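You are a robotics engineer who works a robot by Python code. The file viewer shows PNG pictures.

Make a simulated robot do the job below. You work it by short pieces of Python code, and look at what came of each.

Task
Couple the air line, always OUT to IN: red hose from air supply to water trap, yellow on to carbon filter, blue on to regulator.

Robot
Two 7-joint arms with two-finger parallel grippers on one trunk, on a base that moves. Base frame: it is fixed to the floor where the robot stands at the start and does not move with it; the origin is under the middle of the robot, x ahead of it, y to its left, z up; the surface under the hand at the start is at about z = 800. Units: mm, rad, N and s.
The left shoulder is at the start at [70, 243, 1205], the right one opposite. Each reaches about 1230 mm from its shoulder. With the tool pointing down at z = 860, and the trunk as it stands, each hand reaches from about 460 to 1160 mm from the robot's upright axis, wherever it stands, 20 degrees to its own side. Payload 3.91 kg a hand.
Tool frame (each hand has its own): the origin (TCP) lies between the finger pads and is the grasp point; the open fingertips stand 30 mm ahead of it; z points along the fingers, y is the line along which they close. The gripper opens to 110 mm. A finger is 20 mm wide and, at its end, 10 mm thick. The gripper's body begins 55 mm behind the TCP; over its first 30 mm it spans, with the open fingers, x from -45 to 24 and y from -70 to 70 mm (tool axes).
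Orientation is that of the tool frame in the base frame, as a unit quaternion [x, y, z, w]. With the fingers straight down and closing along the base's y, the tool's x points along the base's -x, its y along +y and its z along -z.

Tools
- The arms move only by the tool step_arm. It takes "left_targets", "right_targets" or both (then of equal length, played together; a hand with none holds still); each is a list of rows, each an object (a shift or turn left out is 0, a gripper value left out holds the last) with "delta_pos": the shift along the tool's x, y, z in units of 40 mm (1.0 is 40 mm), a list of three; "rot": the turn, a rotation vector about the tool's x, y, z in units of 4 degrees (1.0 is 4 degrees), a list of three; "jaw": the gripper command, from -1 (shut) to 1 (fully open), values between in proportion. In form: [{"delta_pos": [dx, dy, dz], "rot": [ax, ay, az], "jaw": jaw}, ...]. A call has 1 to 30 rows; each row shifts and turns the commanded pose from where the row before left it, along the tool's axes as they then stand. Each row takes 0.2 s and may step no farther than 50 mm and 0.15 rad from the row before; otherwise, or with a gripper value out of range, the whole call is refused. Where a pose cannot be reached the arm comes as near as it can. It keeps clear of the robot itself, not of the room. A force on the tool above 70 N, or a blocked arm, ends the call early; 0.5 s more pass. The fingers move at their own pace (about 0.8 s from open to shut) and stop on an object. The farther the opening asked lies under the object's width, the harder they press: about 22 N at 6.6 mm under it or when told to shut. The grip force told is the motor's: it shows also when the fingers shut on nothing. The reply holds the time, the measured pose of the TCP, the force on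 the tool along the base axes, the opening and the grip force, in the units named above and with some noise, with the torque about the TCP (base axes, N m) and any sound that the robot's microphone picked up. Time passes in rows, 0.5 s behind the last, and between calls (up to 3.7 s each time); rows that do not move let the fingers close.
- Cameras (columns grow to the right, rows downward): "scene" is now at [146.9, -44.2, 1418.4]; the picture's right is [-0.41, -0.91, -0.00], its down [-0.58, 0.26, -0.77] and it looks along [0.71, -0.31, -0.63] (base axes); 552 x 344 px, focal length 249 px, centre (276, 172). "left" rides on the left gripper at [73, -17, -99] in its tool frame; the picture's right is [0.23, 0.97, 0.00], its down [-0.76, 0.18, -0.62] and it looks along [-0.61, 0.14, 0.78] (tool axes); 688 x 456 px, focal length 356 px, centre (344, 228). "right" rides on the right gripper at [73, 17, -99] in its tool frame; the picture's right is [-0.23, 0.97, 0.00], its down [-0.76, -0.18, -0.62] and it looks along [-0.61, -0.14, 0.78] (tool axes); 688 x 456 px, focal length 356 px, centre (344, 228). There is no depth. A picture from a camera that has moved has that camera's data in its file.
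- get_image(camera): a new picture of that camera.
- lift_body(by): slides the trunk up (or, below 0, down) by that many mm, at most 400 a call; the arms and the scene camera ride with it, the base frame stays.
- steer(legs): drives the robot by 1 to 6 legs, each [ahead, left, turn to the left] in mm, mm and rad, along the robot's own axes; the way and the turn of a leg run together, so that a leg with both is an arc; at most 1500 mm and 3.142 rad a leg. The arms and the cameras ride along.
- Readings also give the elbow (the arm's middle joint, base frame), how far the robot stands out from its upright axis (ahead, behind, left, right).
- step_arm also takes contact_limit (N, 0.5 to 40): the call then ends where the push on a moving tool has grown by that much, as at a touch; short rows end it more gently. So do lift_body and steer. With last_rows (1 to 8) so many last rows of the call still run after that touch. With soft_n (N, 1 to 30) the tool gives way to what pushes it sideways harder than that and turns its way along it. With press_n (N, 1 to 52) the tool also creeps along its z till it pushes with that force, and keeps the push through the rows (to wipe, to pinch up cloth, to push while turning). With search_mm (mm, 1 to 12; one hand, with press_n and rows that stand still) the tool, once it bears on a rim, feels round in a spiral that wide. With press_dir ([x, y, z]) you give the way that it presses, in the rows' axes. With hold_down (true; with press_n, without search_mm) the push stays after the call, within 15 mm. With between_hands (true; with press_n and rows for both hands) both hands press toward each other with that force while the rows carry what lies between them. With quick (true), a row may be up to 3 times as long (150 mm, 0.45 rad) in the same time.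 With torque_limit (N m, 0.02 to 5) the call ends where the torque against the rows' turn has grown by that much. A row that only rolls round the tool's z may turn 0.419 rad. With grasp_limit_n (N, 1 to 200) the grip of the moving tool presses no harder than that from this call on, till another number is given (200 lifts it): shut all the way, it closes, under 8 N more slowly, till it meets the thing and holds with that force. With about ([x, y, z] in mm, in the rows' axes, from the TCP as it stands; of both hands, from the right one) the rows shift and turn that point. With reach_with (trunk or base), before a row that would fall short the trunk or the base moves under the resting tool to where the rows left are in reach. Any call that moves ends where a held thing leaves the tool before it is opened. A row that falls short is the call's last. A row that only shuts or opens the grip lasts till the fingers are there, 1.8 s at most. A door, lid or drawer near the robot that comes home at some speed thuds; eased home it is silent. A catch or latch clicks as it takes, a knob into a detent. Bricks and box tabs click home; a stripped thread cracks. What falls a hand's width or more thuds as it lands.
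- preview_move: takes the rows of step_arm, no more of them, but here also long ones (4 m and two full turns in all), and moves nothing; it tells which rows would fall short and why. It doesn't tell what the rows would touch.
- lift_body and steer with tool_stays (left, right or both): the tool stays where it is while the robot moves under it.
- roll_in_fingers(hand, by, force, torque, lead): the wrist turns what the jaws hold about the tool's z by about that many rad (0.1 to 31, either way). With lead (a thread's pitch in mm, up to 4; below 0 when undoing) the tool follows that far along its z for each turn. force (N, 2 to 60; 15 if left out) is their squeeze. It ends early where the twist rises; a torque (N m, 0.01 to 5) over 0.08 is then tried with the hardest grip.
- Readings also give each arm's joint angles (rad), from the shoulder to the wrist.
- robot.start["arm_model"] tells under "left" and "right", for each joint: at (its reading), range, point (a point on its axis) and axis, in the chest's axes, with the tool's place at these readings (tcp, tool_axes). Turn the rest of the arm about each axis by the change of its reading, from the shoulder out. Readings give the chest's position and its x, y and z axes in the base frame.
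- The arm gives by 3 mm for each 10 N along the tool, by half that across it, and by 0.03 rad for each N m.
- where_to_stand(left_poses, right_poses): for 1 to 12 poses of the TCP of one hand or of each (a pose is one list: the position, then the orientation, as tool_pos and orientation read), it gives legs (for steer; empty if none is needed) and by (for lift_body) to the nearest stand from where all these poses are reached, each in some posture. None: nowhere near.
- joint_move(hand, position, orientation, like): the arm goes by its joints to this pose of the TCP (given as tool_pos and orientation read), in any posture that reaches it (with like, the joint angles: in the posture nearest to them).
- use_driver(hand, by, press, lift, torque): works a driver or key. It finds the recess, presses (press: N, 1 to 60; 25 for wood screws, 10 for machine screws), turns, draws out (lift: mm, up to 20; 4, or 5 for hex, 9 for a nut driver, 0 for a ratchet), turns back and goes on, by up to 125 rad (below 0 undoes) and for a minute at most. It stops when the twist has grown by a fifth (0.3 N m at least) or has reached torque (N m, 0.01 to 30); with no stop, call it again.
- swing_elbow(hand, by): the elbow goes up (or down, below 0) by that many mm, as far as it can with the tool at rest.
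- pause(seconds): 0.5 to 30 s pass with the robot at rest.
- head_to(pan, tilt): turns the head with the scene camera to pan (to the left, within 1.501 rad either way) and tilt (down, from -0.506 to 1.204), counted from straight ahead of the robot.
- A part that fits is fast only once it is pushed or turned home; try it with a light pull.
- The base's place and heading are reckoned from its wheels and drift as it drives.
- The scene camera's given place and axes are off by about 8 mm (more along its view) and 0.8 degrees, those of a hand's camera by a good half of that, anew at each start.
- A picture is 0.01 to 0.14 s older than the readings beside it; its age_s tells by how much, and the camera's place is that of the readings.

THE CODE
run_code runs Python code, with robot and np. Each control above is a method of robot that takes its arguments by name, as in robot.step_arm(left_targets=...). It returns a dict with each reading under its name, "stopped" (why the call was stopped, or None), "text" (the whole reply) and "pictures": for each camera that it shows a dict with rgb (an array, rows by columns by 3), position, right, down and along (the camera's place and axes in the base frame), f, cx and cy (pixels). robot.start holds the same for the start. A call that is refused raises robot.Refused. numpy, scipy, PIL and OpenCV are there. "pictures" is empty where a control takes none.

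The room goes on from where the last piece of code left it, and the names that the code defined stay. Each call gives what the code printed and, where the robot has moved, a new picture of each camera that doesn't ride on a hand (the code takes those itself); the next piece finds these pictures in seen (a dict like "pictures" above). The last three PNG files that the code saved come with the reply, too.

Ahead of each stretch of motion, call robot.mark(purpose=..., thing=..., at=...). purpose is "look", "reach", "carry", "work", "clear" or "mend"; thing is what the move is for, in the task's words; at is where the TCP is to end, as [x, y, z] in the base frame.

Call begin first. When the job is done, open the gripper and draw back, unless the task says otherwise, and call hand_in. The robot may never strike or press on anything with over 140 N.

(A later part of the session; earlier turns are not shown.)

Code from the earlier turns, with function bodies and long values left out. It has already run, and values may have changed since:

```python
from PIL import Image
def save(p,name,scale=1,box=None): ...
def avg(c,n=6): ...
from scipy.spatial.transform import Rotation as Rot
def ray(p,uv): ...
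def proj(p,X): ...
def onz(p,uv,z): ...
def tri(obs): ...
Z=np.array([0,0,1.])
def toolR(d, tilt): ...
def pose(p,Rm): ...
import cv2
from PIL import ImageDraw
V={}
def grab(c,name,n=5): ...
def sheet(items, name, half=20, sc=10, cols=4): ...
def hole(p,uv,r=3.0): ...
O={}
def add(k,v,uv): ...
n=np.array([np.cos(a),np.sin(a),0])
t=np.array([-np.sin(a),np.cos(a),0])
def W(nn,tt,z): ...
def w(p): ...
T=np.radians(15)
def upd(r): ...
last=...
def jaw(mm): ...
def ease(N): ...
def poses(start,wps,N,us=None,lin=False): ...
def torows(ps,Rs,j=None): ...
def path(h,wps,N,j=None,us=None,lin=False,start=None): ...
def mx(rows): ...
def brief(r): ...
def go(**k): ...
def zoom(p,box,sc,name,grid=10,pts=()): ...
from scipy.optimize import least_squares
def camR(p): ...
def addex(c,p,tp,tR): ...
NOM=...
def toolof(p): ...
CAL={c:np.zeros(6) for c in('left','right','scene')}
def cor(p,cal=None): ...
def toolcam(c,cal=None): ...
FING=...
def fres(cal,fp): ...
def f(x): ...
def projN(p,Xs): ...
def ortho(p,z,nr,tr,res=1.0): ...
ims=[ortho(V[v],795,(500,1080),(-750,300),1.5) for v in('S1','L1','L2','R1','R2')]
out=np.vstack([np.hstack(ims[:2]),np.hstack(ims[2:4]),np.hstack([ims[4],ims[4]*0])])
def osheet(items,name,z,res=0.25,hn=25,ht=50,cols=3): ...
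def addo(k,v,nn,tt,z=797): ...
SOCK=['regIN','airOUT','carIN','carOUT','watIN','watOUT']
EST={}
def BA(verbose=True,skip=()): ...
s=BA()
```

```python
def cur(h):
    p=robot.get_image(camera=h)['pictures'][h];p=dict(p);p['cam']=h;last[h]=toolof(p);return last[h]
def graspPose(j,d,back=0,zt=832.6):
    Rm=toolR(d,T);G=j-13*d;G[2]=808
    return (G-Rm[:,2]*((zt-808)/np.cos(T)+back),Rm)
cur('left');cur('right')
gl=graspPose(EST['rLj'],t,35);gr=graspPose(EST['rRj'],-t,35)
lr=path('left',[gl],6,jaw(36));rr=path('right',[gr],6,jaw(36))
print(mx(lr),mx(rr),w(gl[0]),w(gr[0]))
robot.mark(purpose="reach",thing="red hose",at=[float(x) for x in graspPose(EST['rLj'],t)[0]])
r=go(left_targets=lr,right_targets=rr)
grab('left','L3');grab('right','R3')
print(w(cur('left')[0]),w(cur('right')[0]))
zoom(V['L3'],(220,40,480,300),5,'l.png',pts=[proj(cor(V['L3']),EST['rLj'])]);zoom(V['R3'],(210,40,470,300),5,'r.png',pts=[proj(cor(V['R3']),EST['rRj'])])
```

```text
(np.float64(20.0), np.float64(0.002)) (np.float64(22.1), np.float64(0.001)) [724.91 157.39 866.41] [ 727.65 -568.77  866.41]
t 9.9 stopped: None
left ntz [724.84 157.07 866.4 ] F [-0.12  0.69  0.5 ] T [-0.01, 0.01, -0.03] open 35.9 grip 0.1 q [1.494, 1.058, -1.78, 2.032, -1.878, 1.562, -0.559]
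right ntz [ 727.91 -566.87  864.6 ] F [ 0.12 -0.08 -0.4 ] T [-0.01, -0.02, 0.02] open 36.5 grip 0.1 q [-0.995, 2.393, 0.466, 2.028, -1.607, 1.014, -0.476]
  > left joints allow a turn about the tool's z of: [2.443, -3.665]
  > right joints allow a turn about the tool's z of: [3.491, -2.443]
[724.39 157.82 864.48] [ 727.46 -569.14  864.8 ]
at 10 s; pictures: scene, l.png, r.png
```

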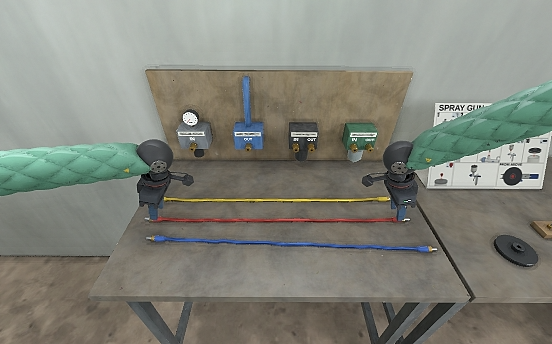

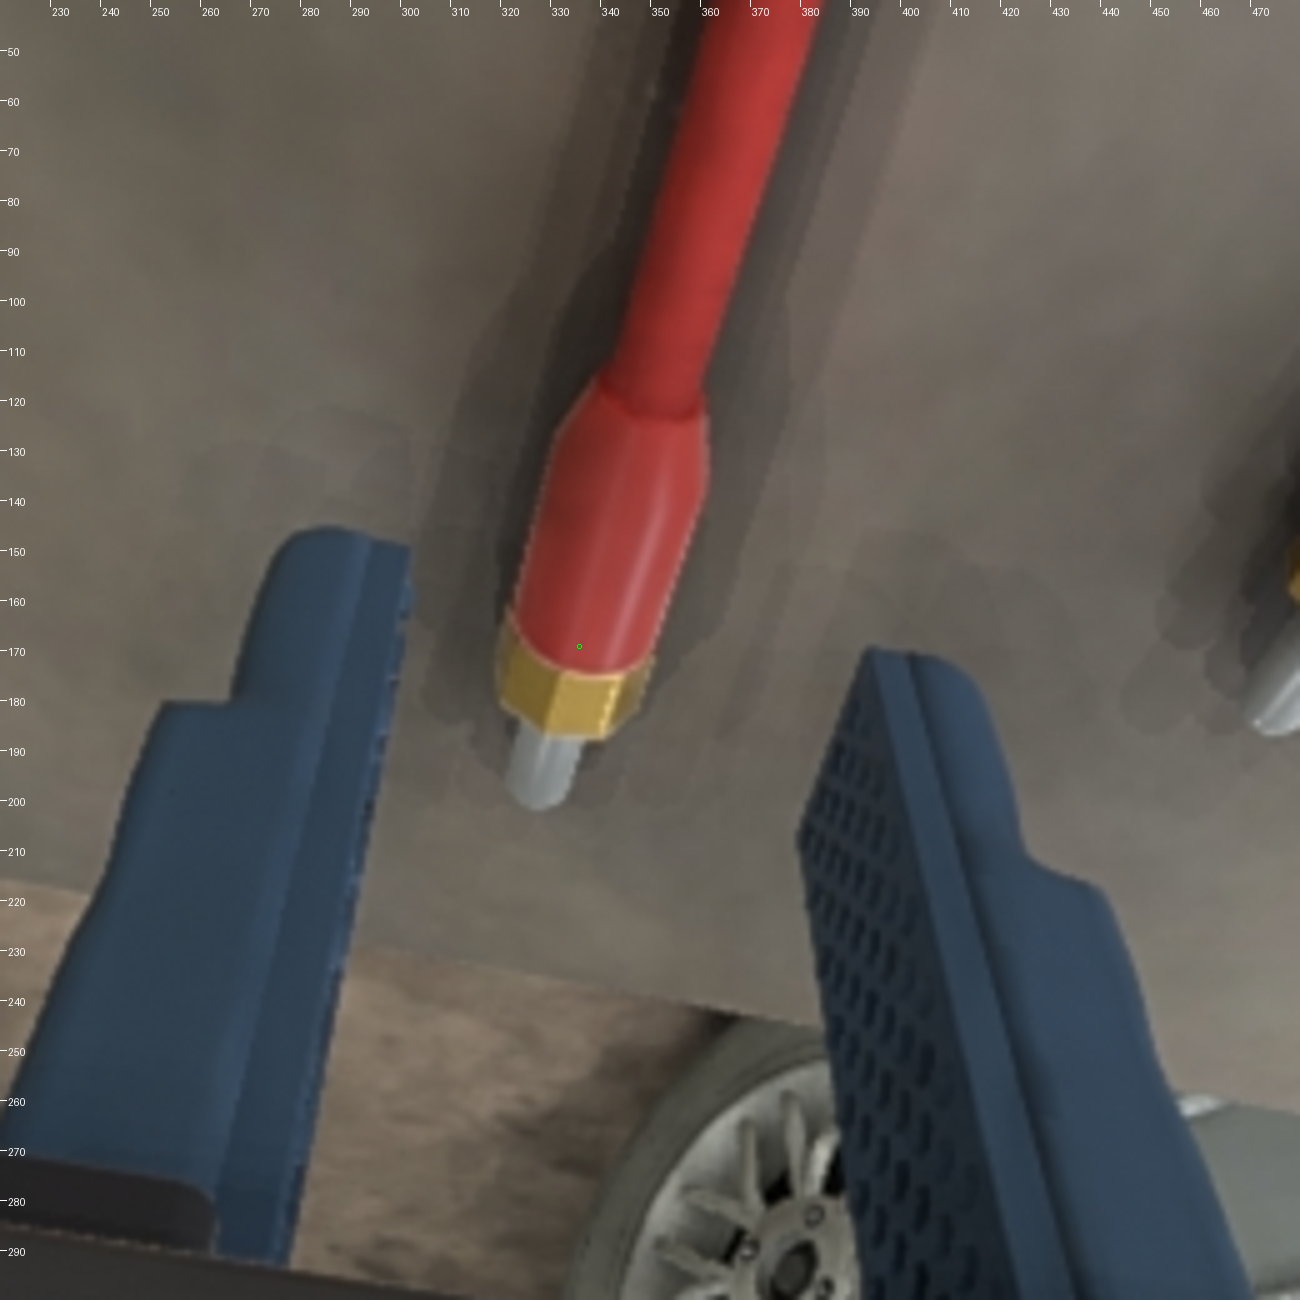

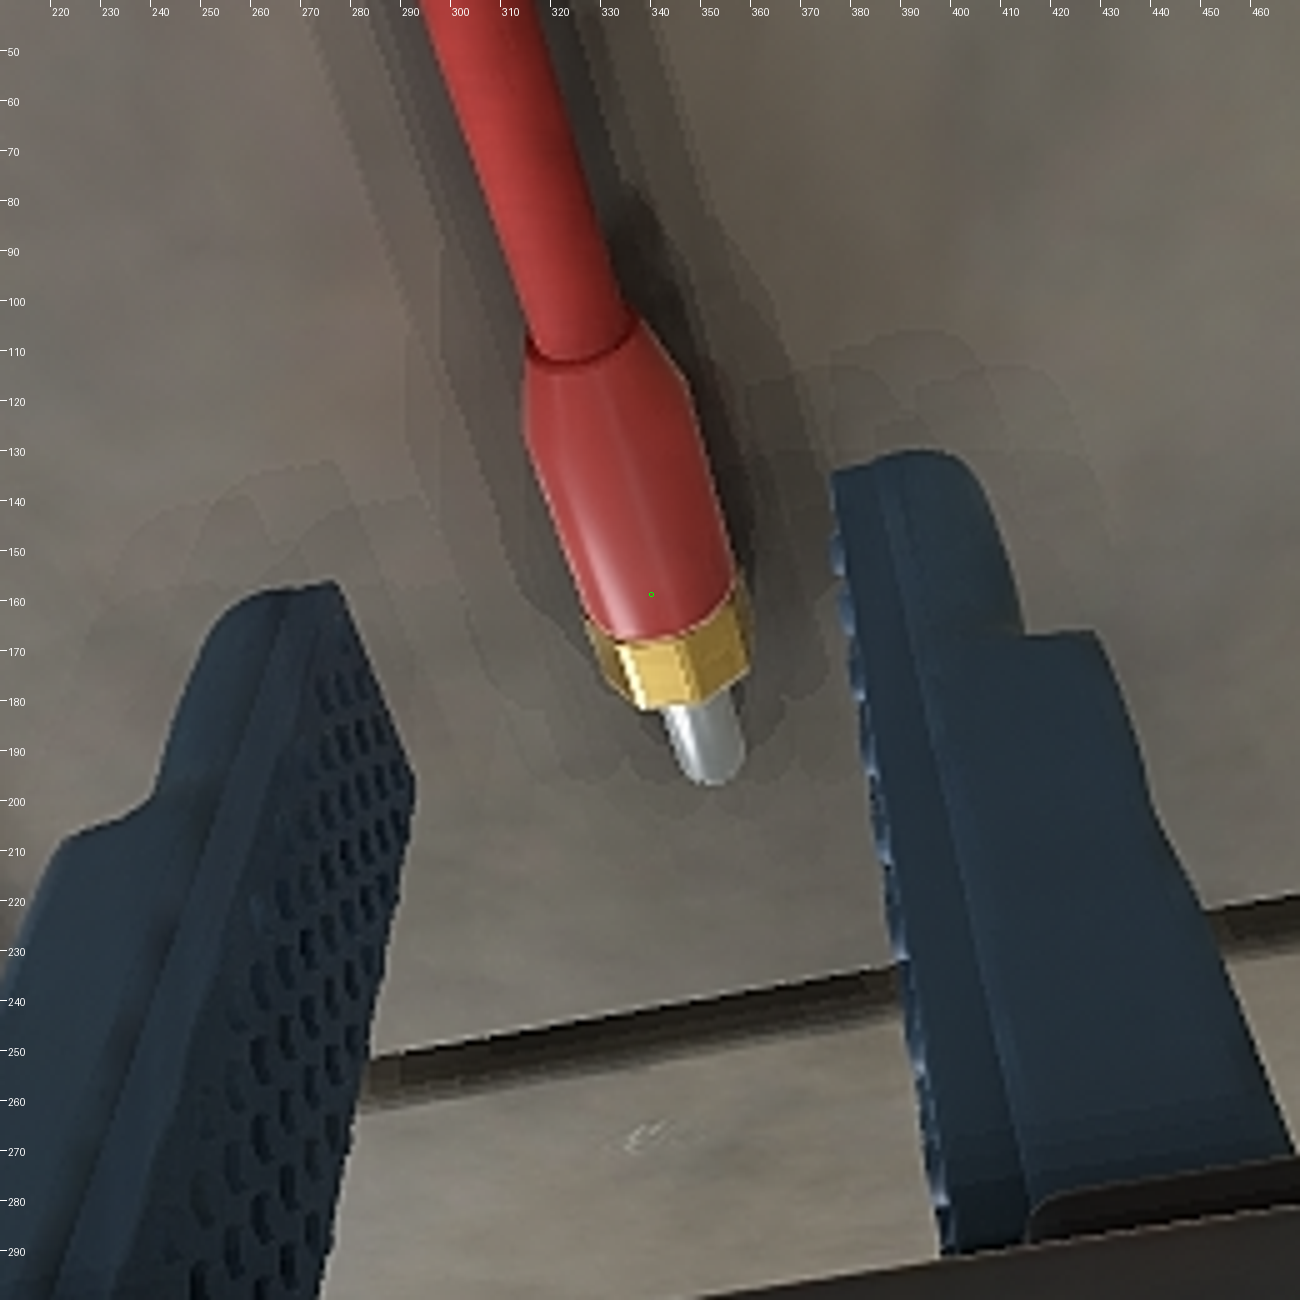

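```python
add('rLj','L3',(336.3,166.8));add('rRj','R3',(342.3,159))
s=BA()
gl=graspPose(EST['rLj'],t,0,830);gr=graspPose(EST['rRj'],-t,0,830)
lr=path('left',[gl],7);rr=path('right',[gr],7)
r=go(left_targets=lr,right_targets=rr,contact_limit=3)
grab('left','L4');grab('right','R4')
print(w(cur('left')[0]),w(cur('right')[0]))
zoom(V['L4'],(220,80,480,320),4,'l.png',pts=[proj(cor(V['L4']),EST['rLj'])]);zoom(V['R4'],(210,80,470,320),4,'r.png',pts=[proj(cor(V['R4']),EST['rRj'])])
```

```text
rLj L3 [-0.16  1.36]
   rRj R3 [-1.15 -0.33]
{'left': array([-0.43, -0.71, -1.52,  3.79,  5.47, -3.25]), 'right': array([  5.62,   0.3 ,   9.18, -10.73,  -5.87,   0.08]), 'scene': array([-4.56,  1.04,  1.58,  7.98,  5.17, -4.  ])} [ 9.69  0.94 29.96]
zs,ns,ang,zj [916.6  951.5   -0.23 808.05] +- [3.5  2.69 2.98 1.58]
regIN [951.43  98.19 916.6 ]
airOUT [951.48 -99.27 916.6 ]
carIN [ 951.52 -271.29  916.6 ]
carOUT [ 951.53 -327.45  916.6 ]
watIN [ 951.57 -481.33  916.6 ]
watOUT [ 951.58 -537.62  916.6 ]
rLj [724.9  186.05 808.05]
yLj [813.33 202.35 808.05]
bLj [653.09 152.68 808.05]
rRj [ 727.88 -598.2   808.05]
yRj [ 817.82 -581.47  808.05]
bRj [ 619.14 -631.78  808.05]
t 12.5 stopped: stopped in row 7 (right hand): the force on the tool changed by as much as was asked; the commanded pose now lies on the row's line, as far along as the tool got
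left ntz [724.82 165.99 832.7 ] F [ 0.15  0.33 -1.3 ] T [-0.01, 0.0, 0.0] open 35.9 grip 0.1 q [1.45, 1.059, -1.794, 2.011, -1.925, 1.517, -0.56]
right ntz [ 726.85 -577.21  832.1 ] F [ 1.    0.68 -0.2 ] T [0.0, -0.04, 0.01] open 36.5 grip 0.1 q [-1.045, 2.402, 0.449, 2.002, -1.642, 0.981, -0.457]
  > left joints allow a turn about the tool's z of: [2.443, -3.665]
  > right joints allow a turn about the tool's z of: [3.491, -2.443]
  > stopped in row 7 (right hand): the force on the tool changed by as much as was asked; the commanded pose now lies on the row's line, as far along as the tool got
[723.29 166.06 832.76] [ 727.21 -579.51  831.87]
at 12 s; pictures: scene, l.png, r.png
```

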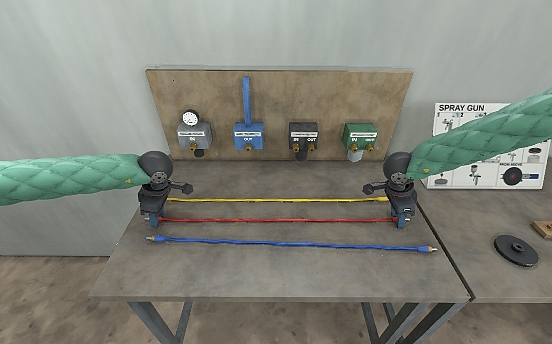

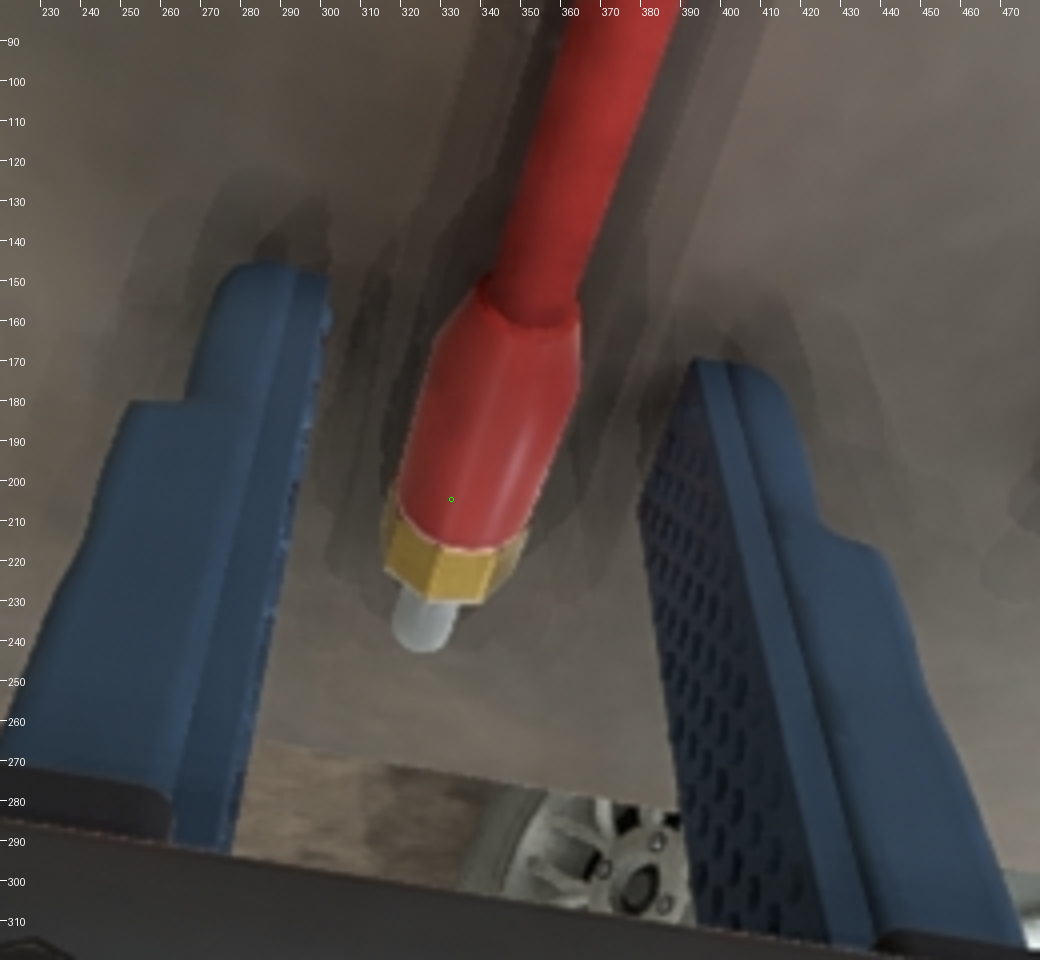

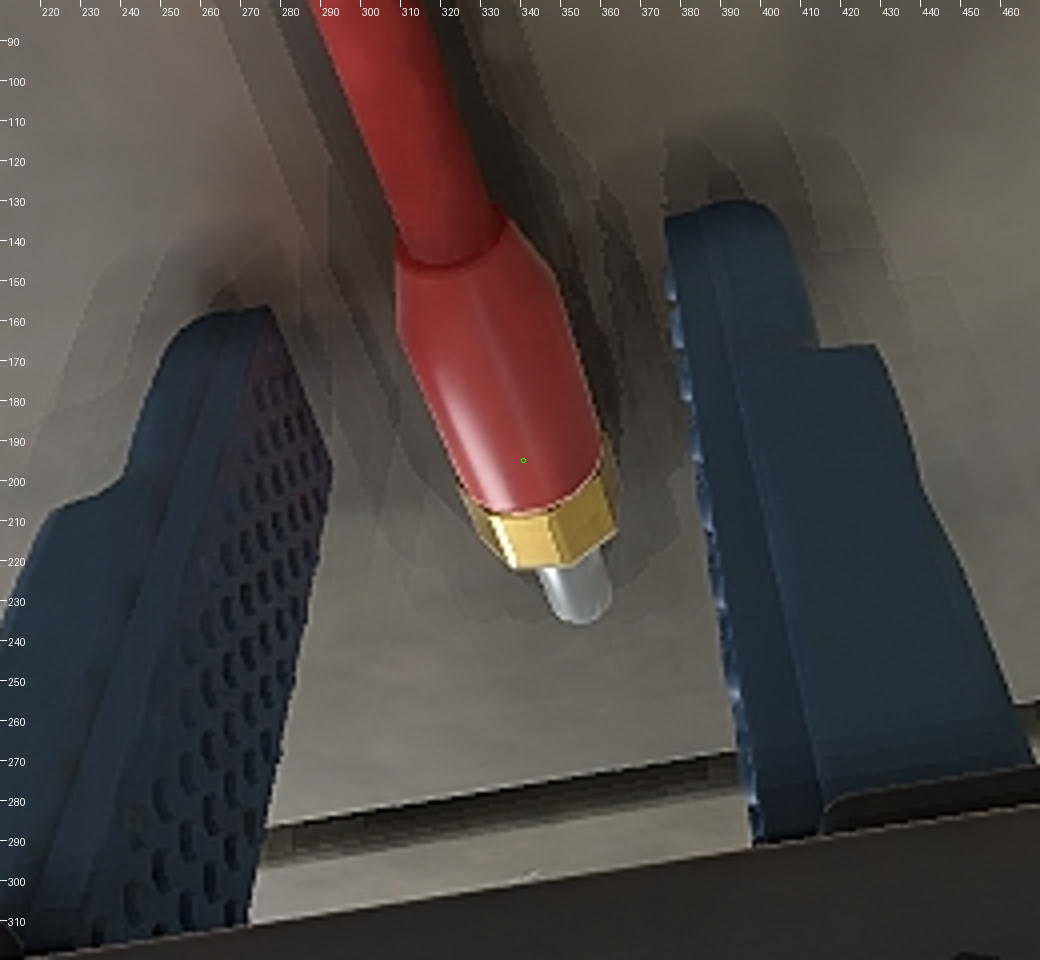

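```python
ZJ=808.0
add('rLj','L4',(335.3,206.8));add('rRj','R4',(343,196))
robot.mark(purpose="reach",thing="red hose",at=[float(x) for x in last['left'][0]])
r=go(left_targets=[{'jaw':-1}],right_targets=[{'jaw':-1}])
grab('left','L5');grab('right','R5')
print(w(cur('left')[0]),w(cur('right')[0]))
zoom(V['L5'],(270,120,420,300),6,'l.png');zoom(V['R5'],(260,110,410,290),6,'r.png')
```

```text
t 14.0 stopped: None
left ntz [726.26 167.05 831.9 ] F [-0.41 -0.58  0.2 ] T [-0.01, 0.0, 0.02] open 13.7 grip 21.2 q [1.45, 1.061, -1.792, 2.009, -1.923, 1.517, -0.565]
right ntz [ 726.85 -577.21  832.1 ] F [ 1.02 -0.03 -0.2 ] T [-0.02, -0.03, 0.01] open 13.6 grip 22.0 q [-1.045, 2.402, 0.449, 2.002, -1.642, 0.981, -0.457]
  > left joints allow a turn about the tool's z of: [2.443, -3.665]
  > right joints allow a turn about the tool's z of: [3.491, -2.443]
[725.25 168.43 832.05] [ 727.25 -579.52  831.91]
at 14 s; pictures: scene, l.png, r.png
```

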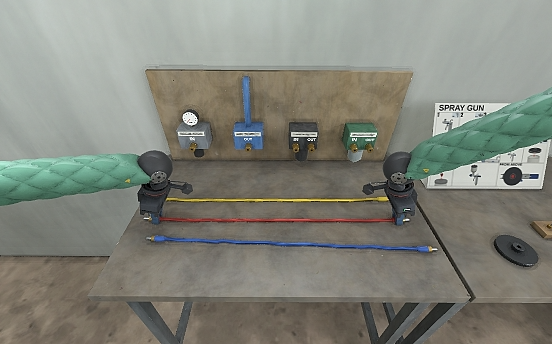

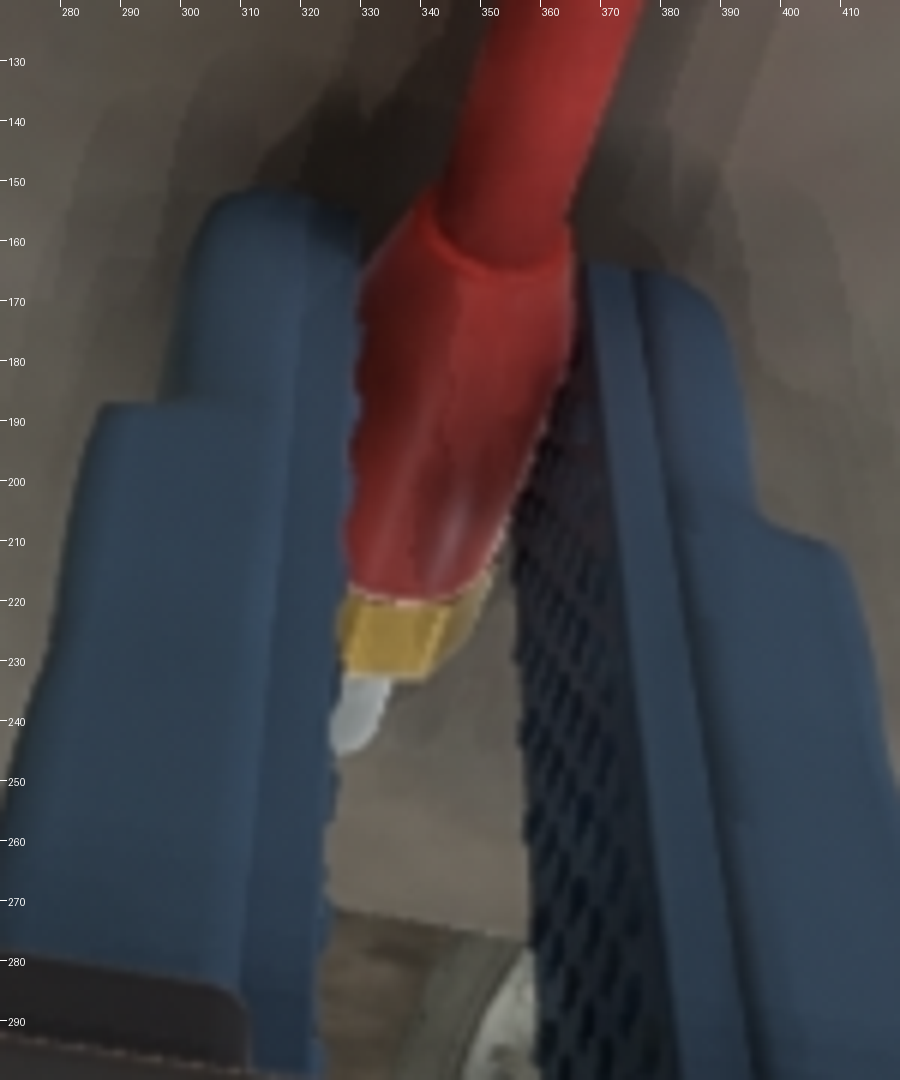

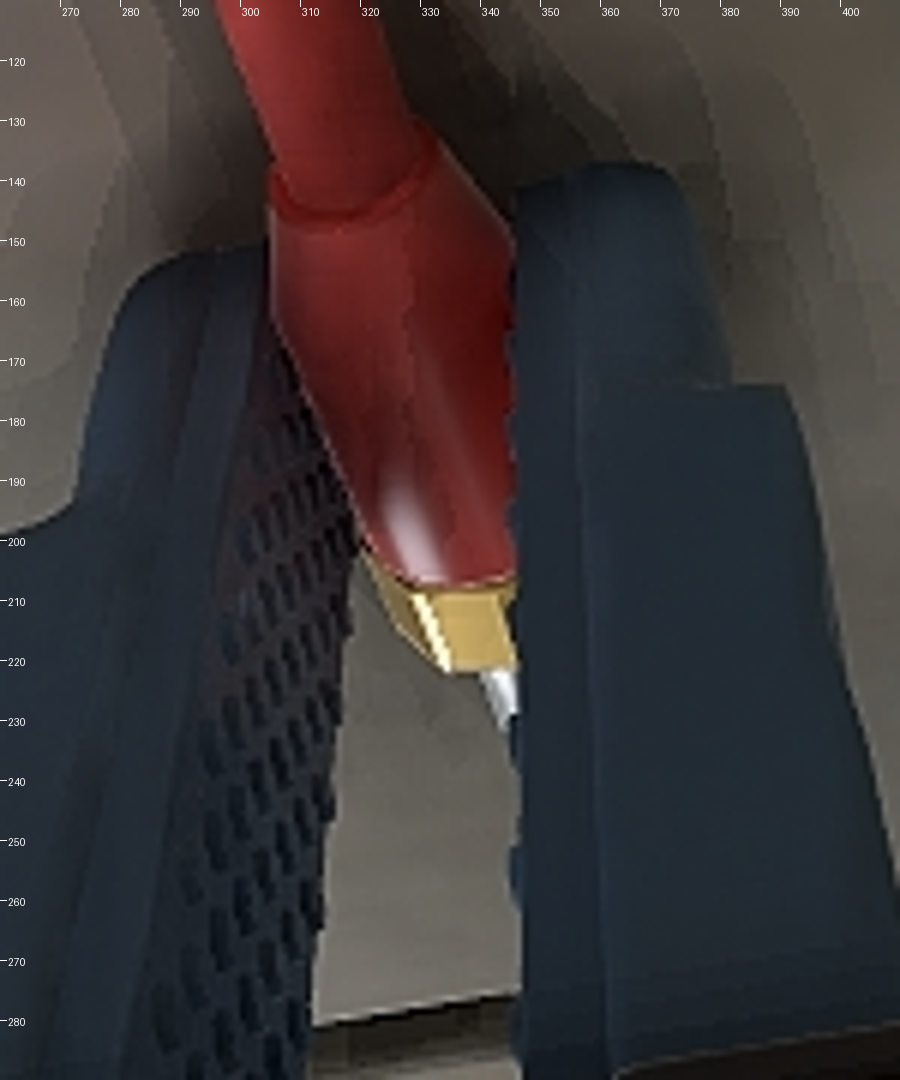

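```python
s=BA(False)
def circ(c,d,r,N=40):
    d=d/np.linalg.norm(d);u=np.cross(d,[0.1,0.2,1]);u/=np.linalg.norm(u);v=np.cross(d,u);a_=np.linspace(0,2*np.pi,N)
    return c+r*(np.outer(np.cos(a_),u)+np.outer(np.sin(a_),v))
PLUG=[(-32,5.5),(-24,7.5),(0,7.5),(9,8),(25,3.6),(27,2.4)]
def drawplug(p,cam,j,d,box,sc,name=None,extra=()):
    im=zoom(p,box,sc,None);dr=ImageDraw.Draw(im)
    for c_,d_,r_,col in [(j+s_*d,d,r_,(0,255,0)) for s_,r_ in PLUG]+list(extra):
        uv=projN(cam,circ(c_,d_,r_))[0];dr.line([tuple(q) for q in (uv-box[:2])*sc],fill=col)
    if name: im.save(name)
    return im
def hcat(ims,name):
    out=Image.new('RGB',(sum(i.width for i in ims),max(i.height for i in ims)));x=0
    for i in ims: out.paste(i,(x,0));x+=i.width
    out.save(name)
ims=[]
for v,k,d in(('L4','rLj',t),('R4','rRj',-t),('L3','rLj',t),('R3','rRj',-t)):
    c=cor(V[v]);j=onz(c,O[k][v],808);u=O[k][v].astype(int)
    ims.append(drawplug(V[v],c,j,d,(u[0]-40,u[1]-75,u[0]+40,u[1]+50),8))
hcat(ims[:2],'a.png');hcat(ims[2:],'b.png')
```

```text
at 14 s; pictures: a.png, b.png
```

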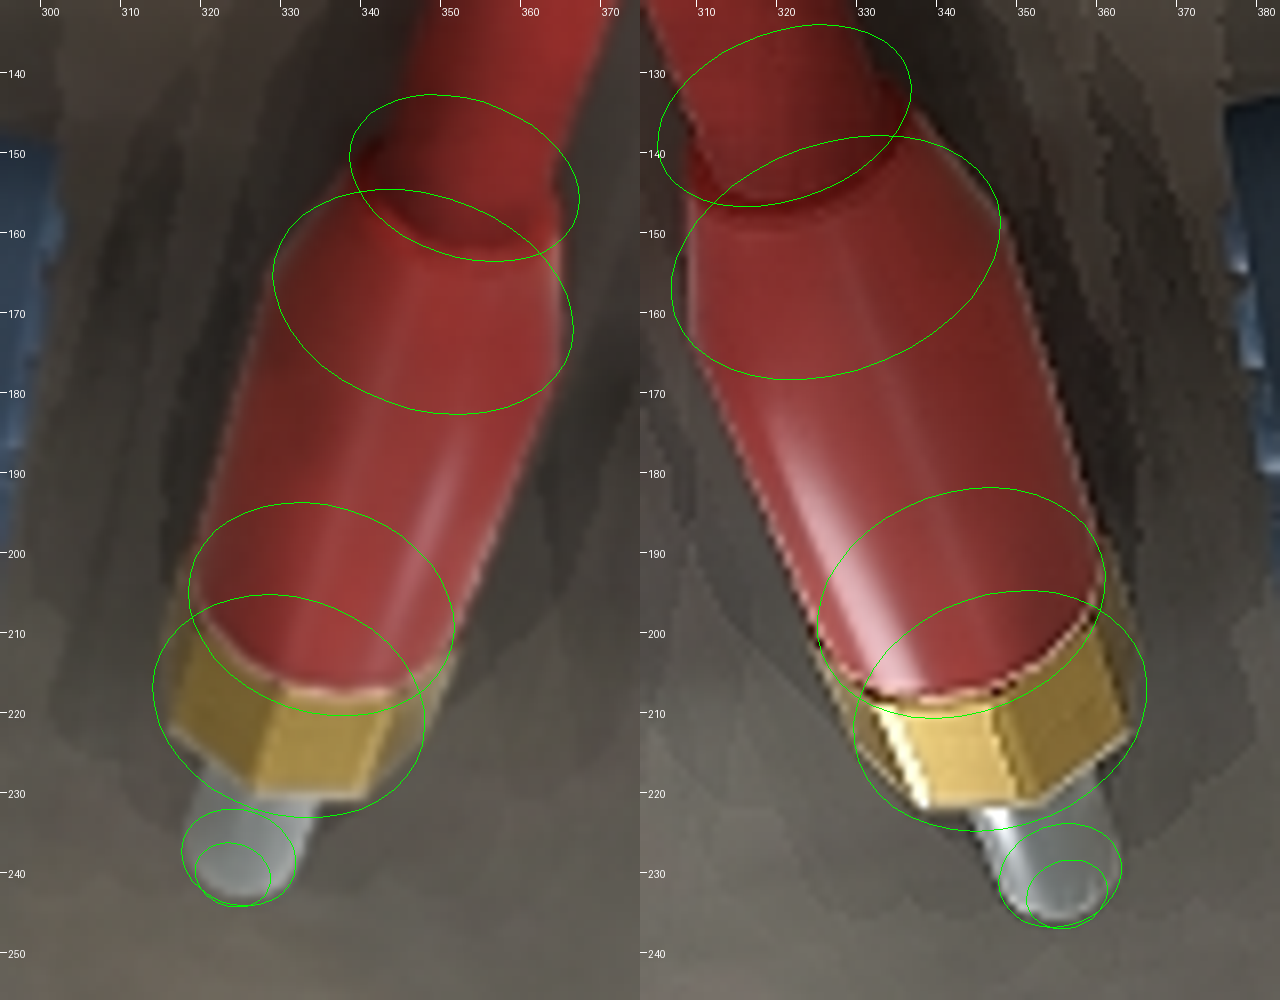

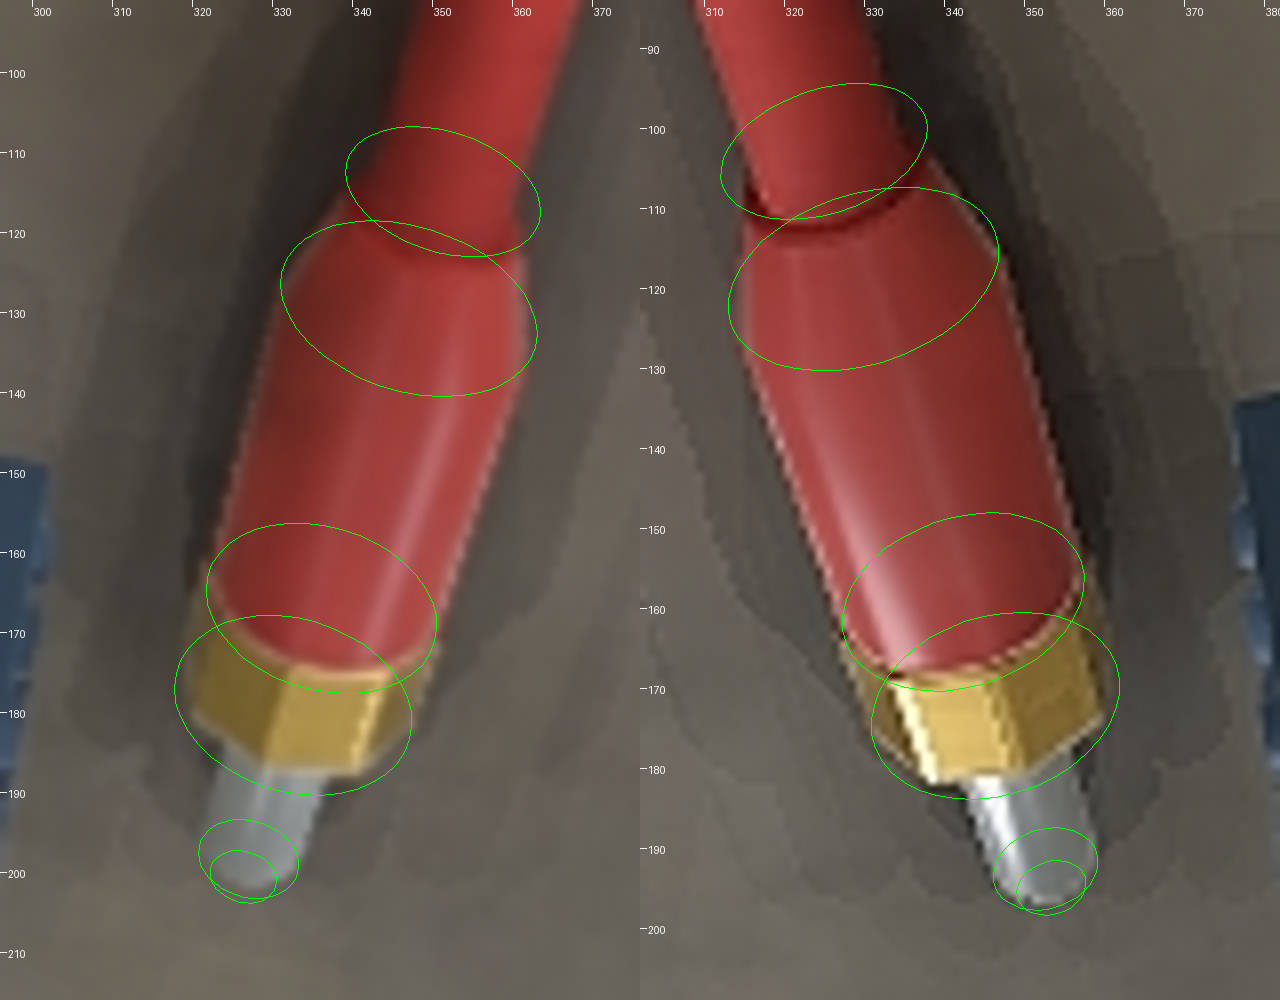

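```python
DT=np.array([-np.cos(T),0,np.sin(T)])  # plug axis in the tool frame
UP=np.array([-np.sin(T),0,-np.cos(T)])
def jtool(c,uv,h=24.3):
    o,d=ray(toolcam(c),uv);return o+d*((-h-o@UP)/(d@UP))
TIP={}
for c,uv,h in(('left',(337,209.2),24.5),('right',(340,195.8),24.2)):
    j=jtool(c,uv,h);print(c,j,j@DT);j[1]=0;TIP[c]=j+26*DT
print(TIP)
RN=toolR(n,T)
def tipPose(h,X,Rm=None):
    Rm=RN if Rm is None else Rm
    return (X-Rm@TIP[h],Rm)
def dirw(deg): a_=np.radians(deg);return n*np.cos(a_)+t*np.sin(a_)
def vis(h,ps,X): return proj(toolcam(h),ps[1].T@(X-ps[0]))
pl=tipPose('left',EST['airOUT']+W(-62,50,22),toolR(dirw(8),T));pr=tipPose('right',EST['watIN']+W(-62,-45,22),toolR(dirw(-8),T))
print(w(pl[0]),w(pr[0]),vis('left',pl,EST['airOUT']),vis('right',pr,EST['watIN']),vis('right',pr,EST['watOUT']))
l0=last['left'];r0=last['right']
wl=[(l0[0]+W(3,-14,55),toolR(dirw(86),T)),(W(775,70,945),toolR(dirw(52),T)),pl]
wr=[(r0[0]+W(3,8,55),toolR(dirw(-86),T)),(W(775,-552,945),toolR(dirw(-52),T)),pr]
us=[0,0.2,0.6,1]
lr=path('left',wl,22,us=us);rr=path('right',wr,22,us=us);print(mx(lr),mx(rr))
print(robot.preview_move(left_targets=lr,right_targets=rr)['text'])
```

```text
left [-14.93   0.79  29.37] 22.023009589133196
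right [-12.27   0.28  28.34] 19.190648698589143
{'left': array([-40.05,   0.  ,  36.09]), 'right': array([-37.39,   0.  ,  35.07])}
[841.5  -55.91 963.51] [ 844.48 -519.67  963.21] [222.02 243.47] [455.11 237.54] [366.5  259.14]
(np.float64(22.3), np.float64(0.12)) (np.float64(14.4), np.float64(0.12))
every row is in reach
at 14 s; pictures: scene
```

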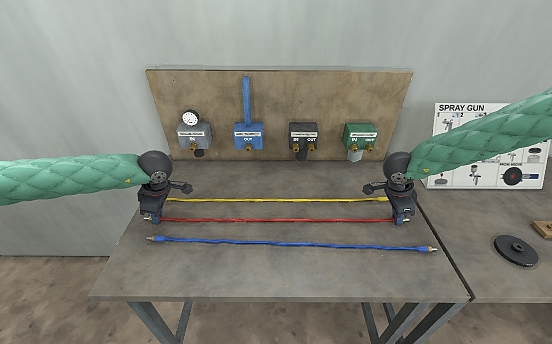

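```python
robot.mark(purpose="carry",thing="red hose",at=[float(x) for x in tipPose('left',EST['airOUT'])[0]])
r=go(left_targets=lr,right_targets=rr)
grab('left','L6');grab('right','R6');grab('scene','S6')
print(w(cur('left')[0]),w(cur('right')[0]))
zoom(V['L6'],(120,80,480,330),4,'l.png',pts=[proj(cor(V['L6']),EST[k]) for k in SOCK]);zoom(V['R6'],(240,70,600,320),4,'r.png',pts=[proj(cor(V['R6']),EST[k]) for k in SOCK])
save(V['S6'],'s.png',4,(100,80,460,310))
```

```text
t 19.6 stopped: None
left ntz [841.73 -56.66 962.6 ] F [ 0.52 -1.23 -1.5 ] T [-0.02, -0.01, 0.0] open 13.7 grip 22.1 q [1.604, 0.735, -1.712, 1.902, -1.857, 1.384, -1.791]
right ntz [ 844.74 -518.28  962.6 ] F [-0.2   0.57 -0.7 ] T [0.01, 0.01, 0.0] open 13.6 grip 22.2 q [-0.946, 2.386, 0.607, 1.906, -1.55, 0.855, -1.984]
  > left joints allow a turn about the tool's z of: [1.222, -5.061]
  > right joints allow a turn about the tool's z of: [5.061, -0.873]
[841.05 -56.67 962.55] [ 843.7  -518.06  962.03]
at 20 s; pictures: scene, l.png, r.png, s.png
```

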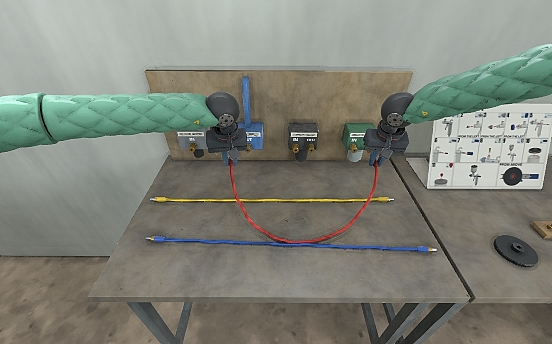

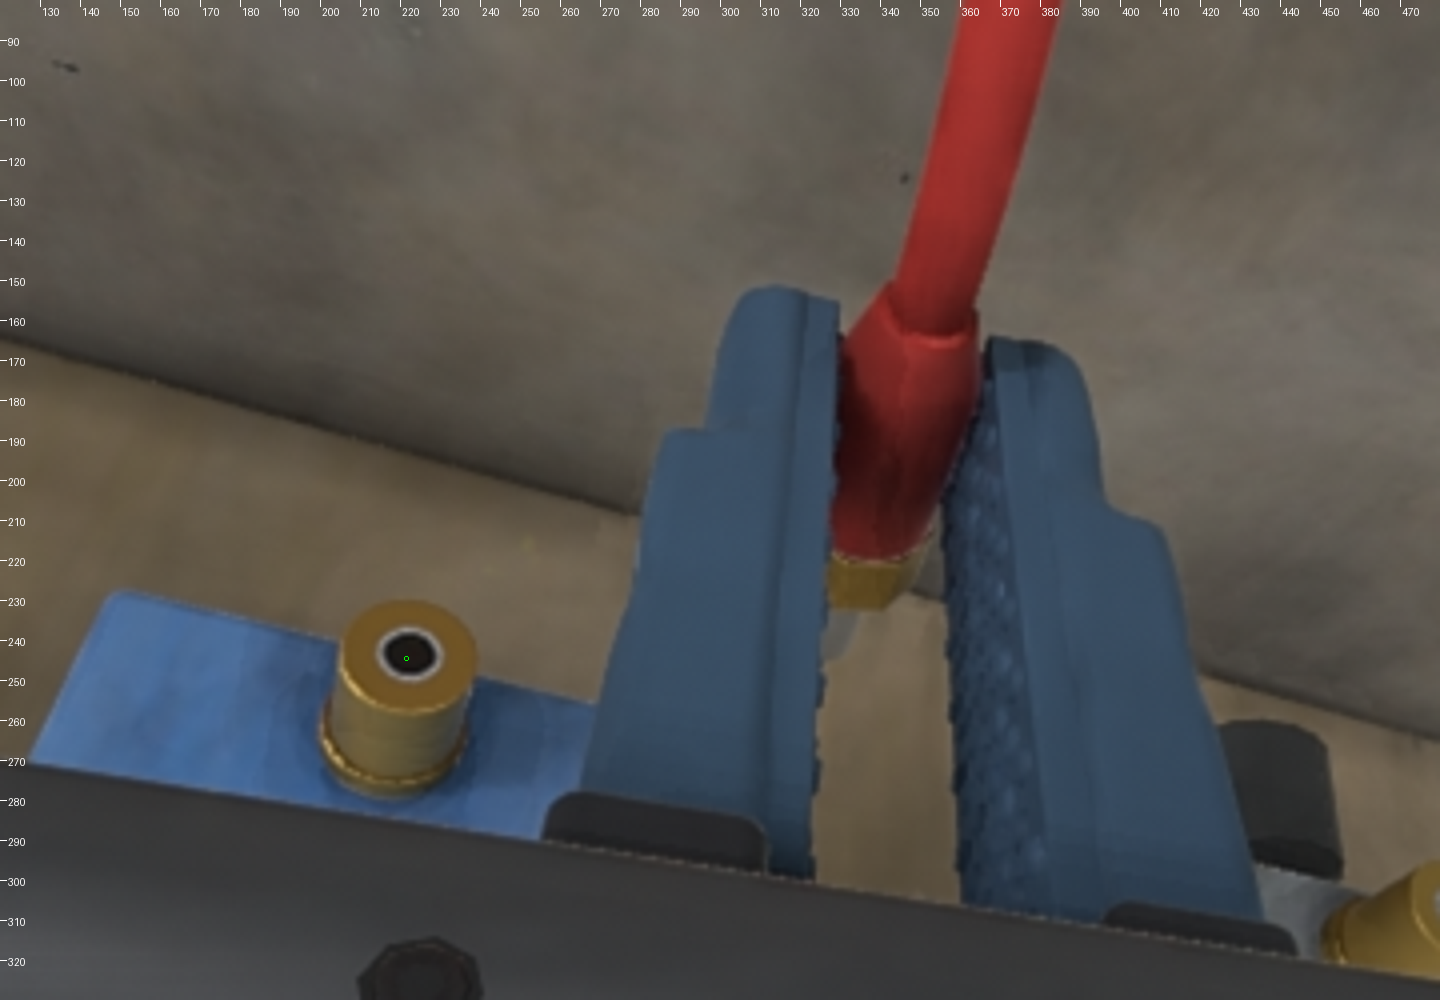

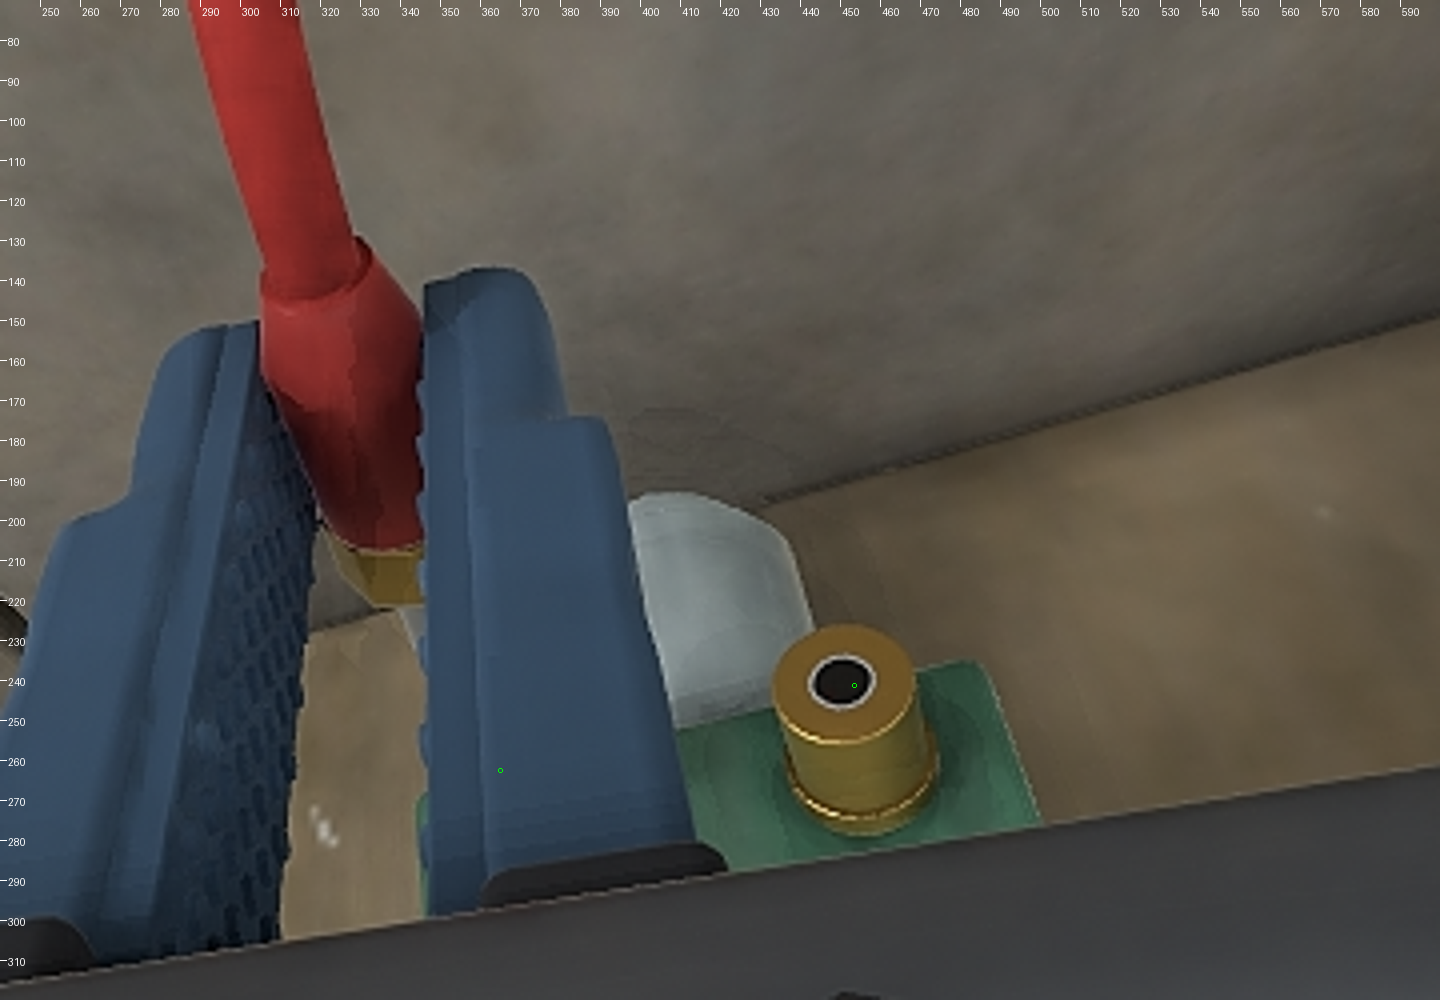

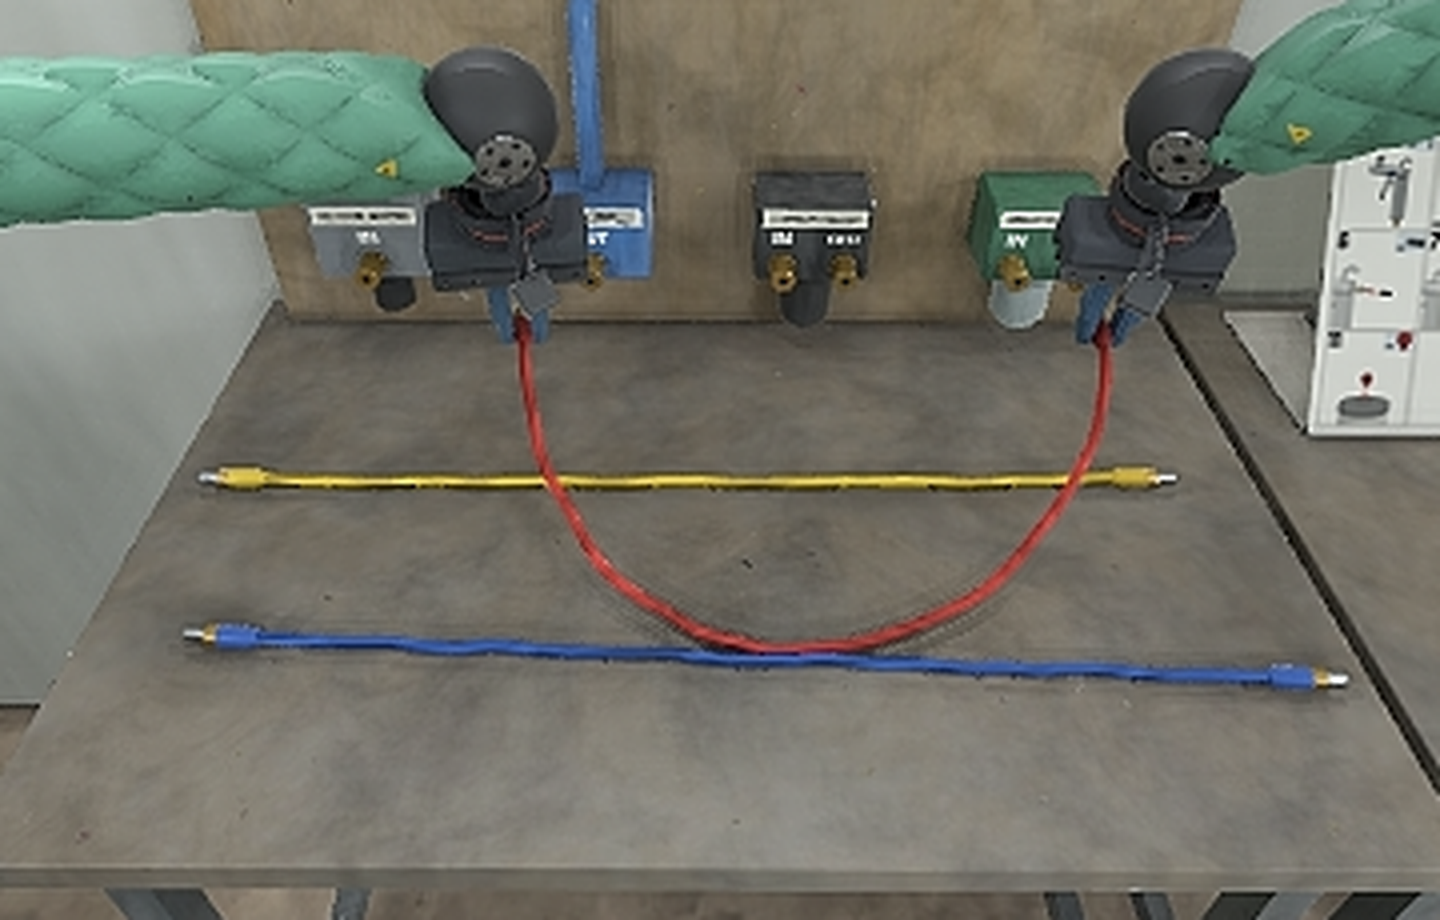

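```python
add('airOUT','L6',hole(V['L6'],(222.5,243.3),7.5));add('watIN','R6',hole(V['R6'],(450.4,240.3),7.5))
print(O['airOUT']['L6'],O['watIN']['R6'])
s=BA()
def sockov(v,k,X=None,half=32,sc=9,rs=(4.2,11.3),plug=None):
    c=cor(V[v]);X=EST[k] if X is None else X;u=proj(c,X).astype(int);box=(u[0]-half,u[1]-half-10,u[0]+half,u[1]+half+10)
    im=zoom(V[v],box,sc,None);dr=ImageDraw.Draw(im)
    for r_ in rs:
        uv=projN(c,circ(X,n,r_))[0];dr.line([tuple(q) for q in (uv-box[:2])*sc],fill=(0,255,0))
    uv=projN(c,circ(X+30*n,n,11.3))[0];dr.line([tuple(q) for q in (uv-box[:2])*sc],fill=(0,255,255))
    if plug is not None:
        h=V[v]['cam'];tc=toolcam(h)
        for s_,r_ in((-27,7.3),(-18,8),(-2,3.5)):
            uv=projN(tc,circ(TIP[h]+s_*DT,DT,r_))[0];dr.line([tuple(q) for q in (uv-box[:2])*sc],fill=(255,0,255))
    return im
hcat([sockov('L6','airOUT'),sockov('R6','watIN')],'a.png')
```

```text
[222.46 243.55] [450.59 240.44]
   rLj L3 [0.46 1.88]
   rLj L4 [-1.61 -1.39]
   rRj R4 [-1.46 -0.43]
{'left': array([-0.49, -0.72, -1.51,  3.92,  5.8 , -3.34]), 'right': array([  5.54,   0.21,   9.17, -11.21,  -5.41,   0.19]), 'scene': array([-4.52,  0.11,  1.62,  6.44,  5.14, -4.14])} [ 9.69  0.95 29.99]
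zs,ns,ang,zj [915.28 952.36  -0.39 808.25] +- [0.96 1.28 2.34 0.59]
regIN [952.24  98.64 915.28]
airOUT [952.32 -98.94 915.28]
carIN [ 952.38 -271.25  915.28]
carOUT [ 952.41 -327.55  915.28]
watIN [ 952.47 -482.45  915.28]
watOUT [ 952.49 -538.24  915.28]
rLj [724.55 186.09 808.25]
yLj [813.24 202.18 808.25]
bLj [653.18 152.52 808.25]
rRj [ 728.12 -598.23  808.25]
yRj [ 817.81 -581.34  808.25]
bRj [ 619.29 -631.71  808.25]
at 20 s; pictures: a.png
```

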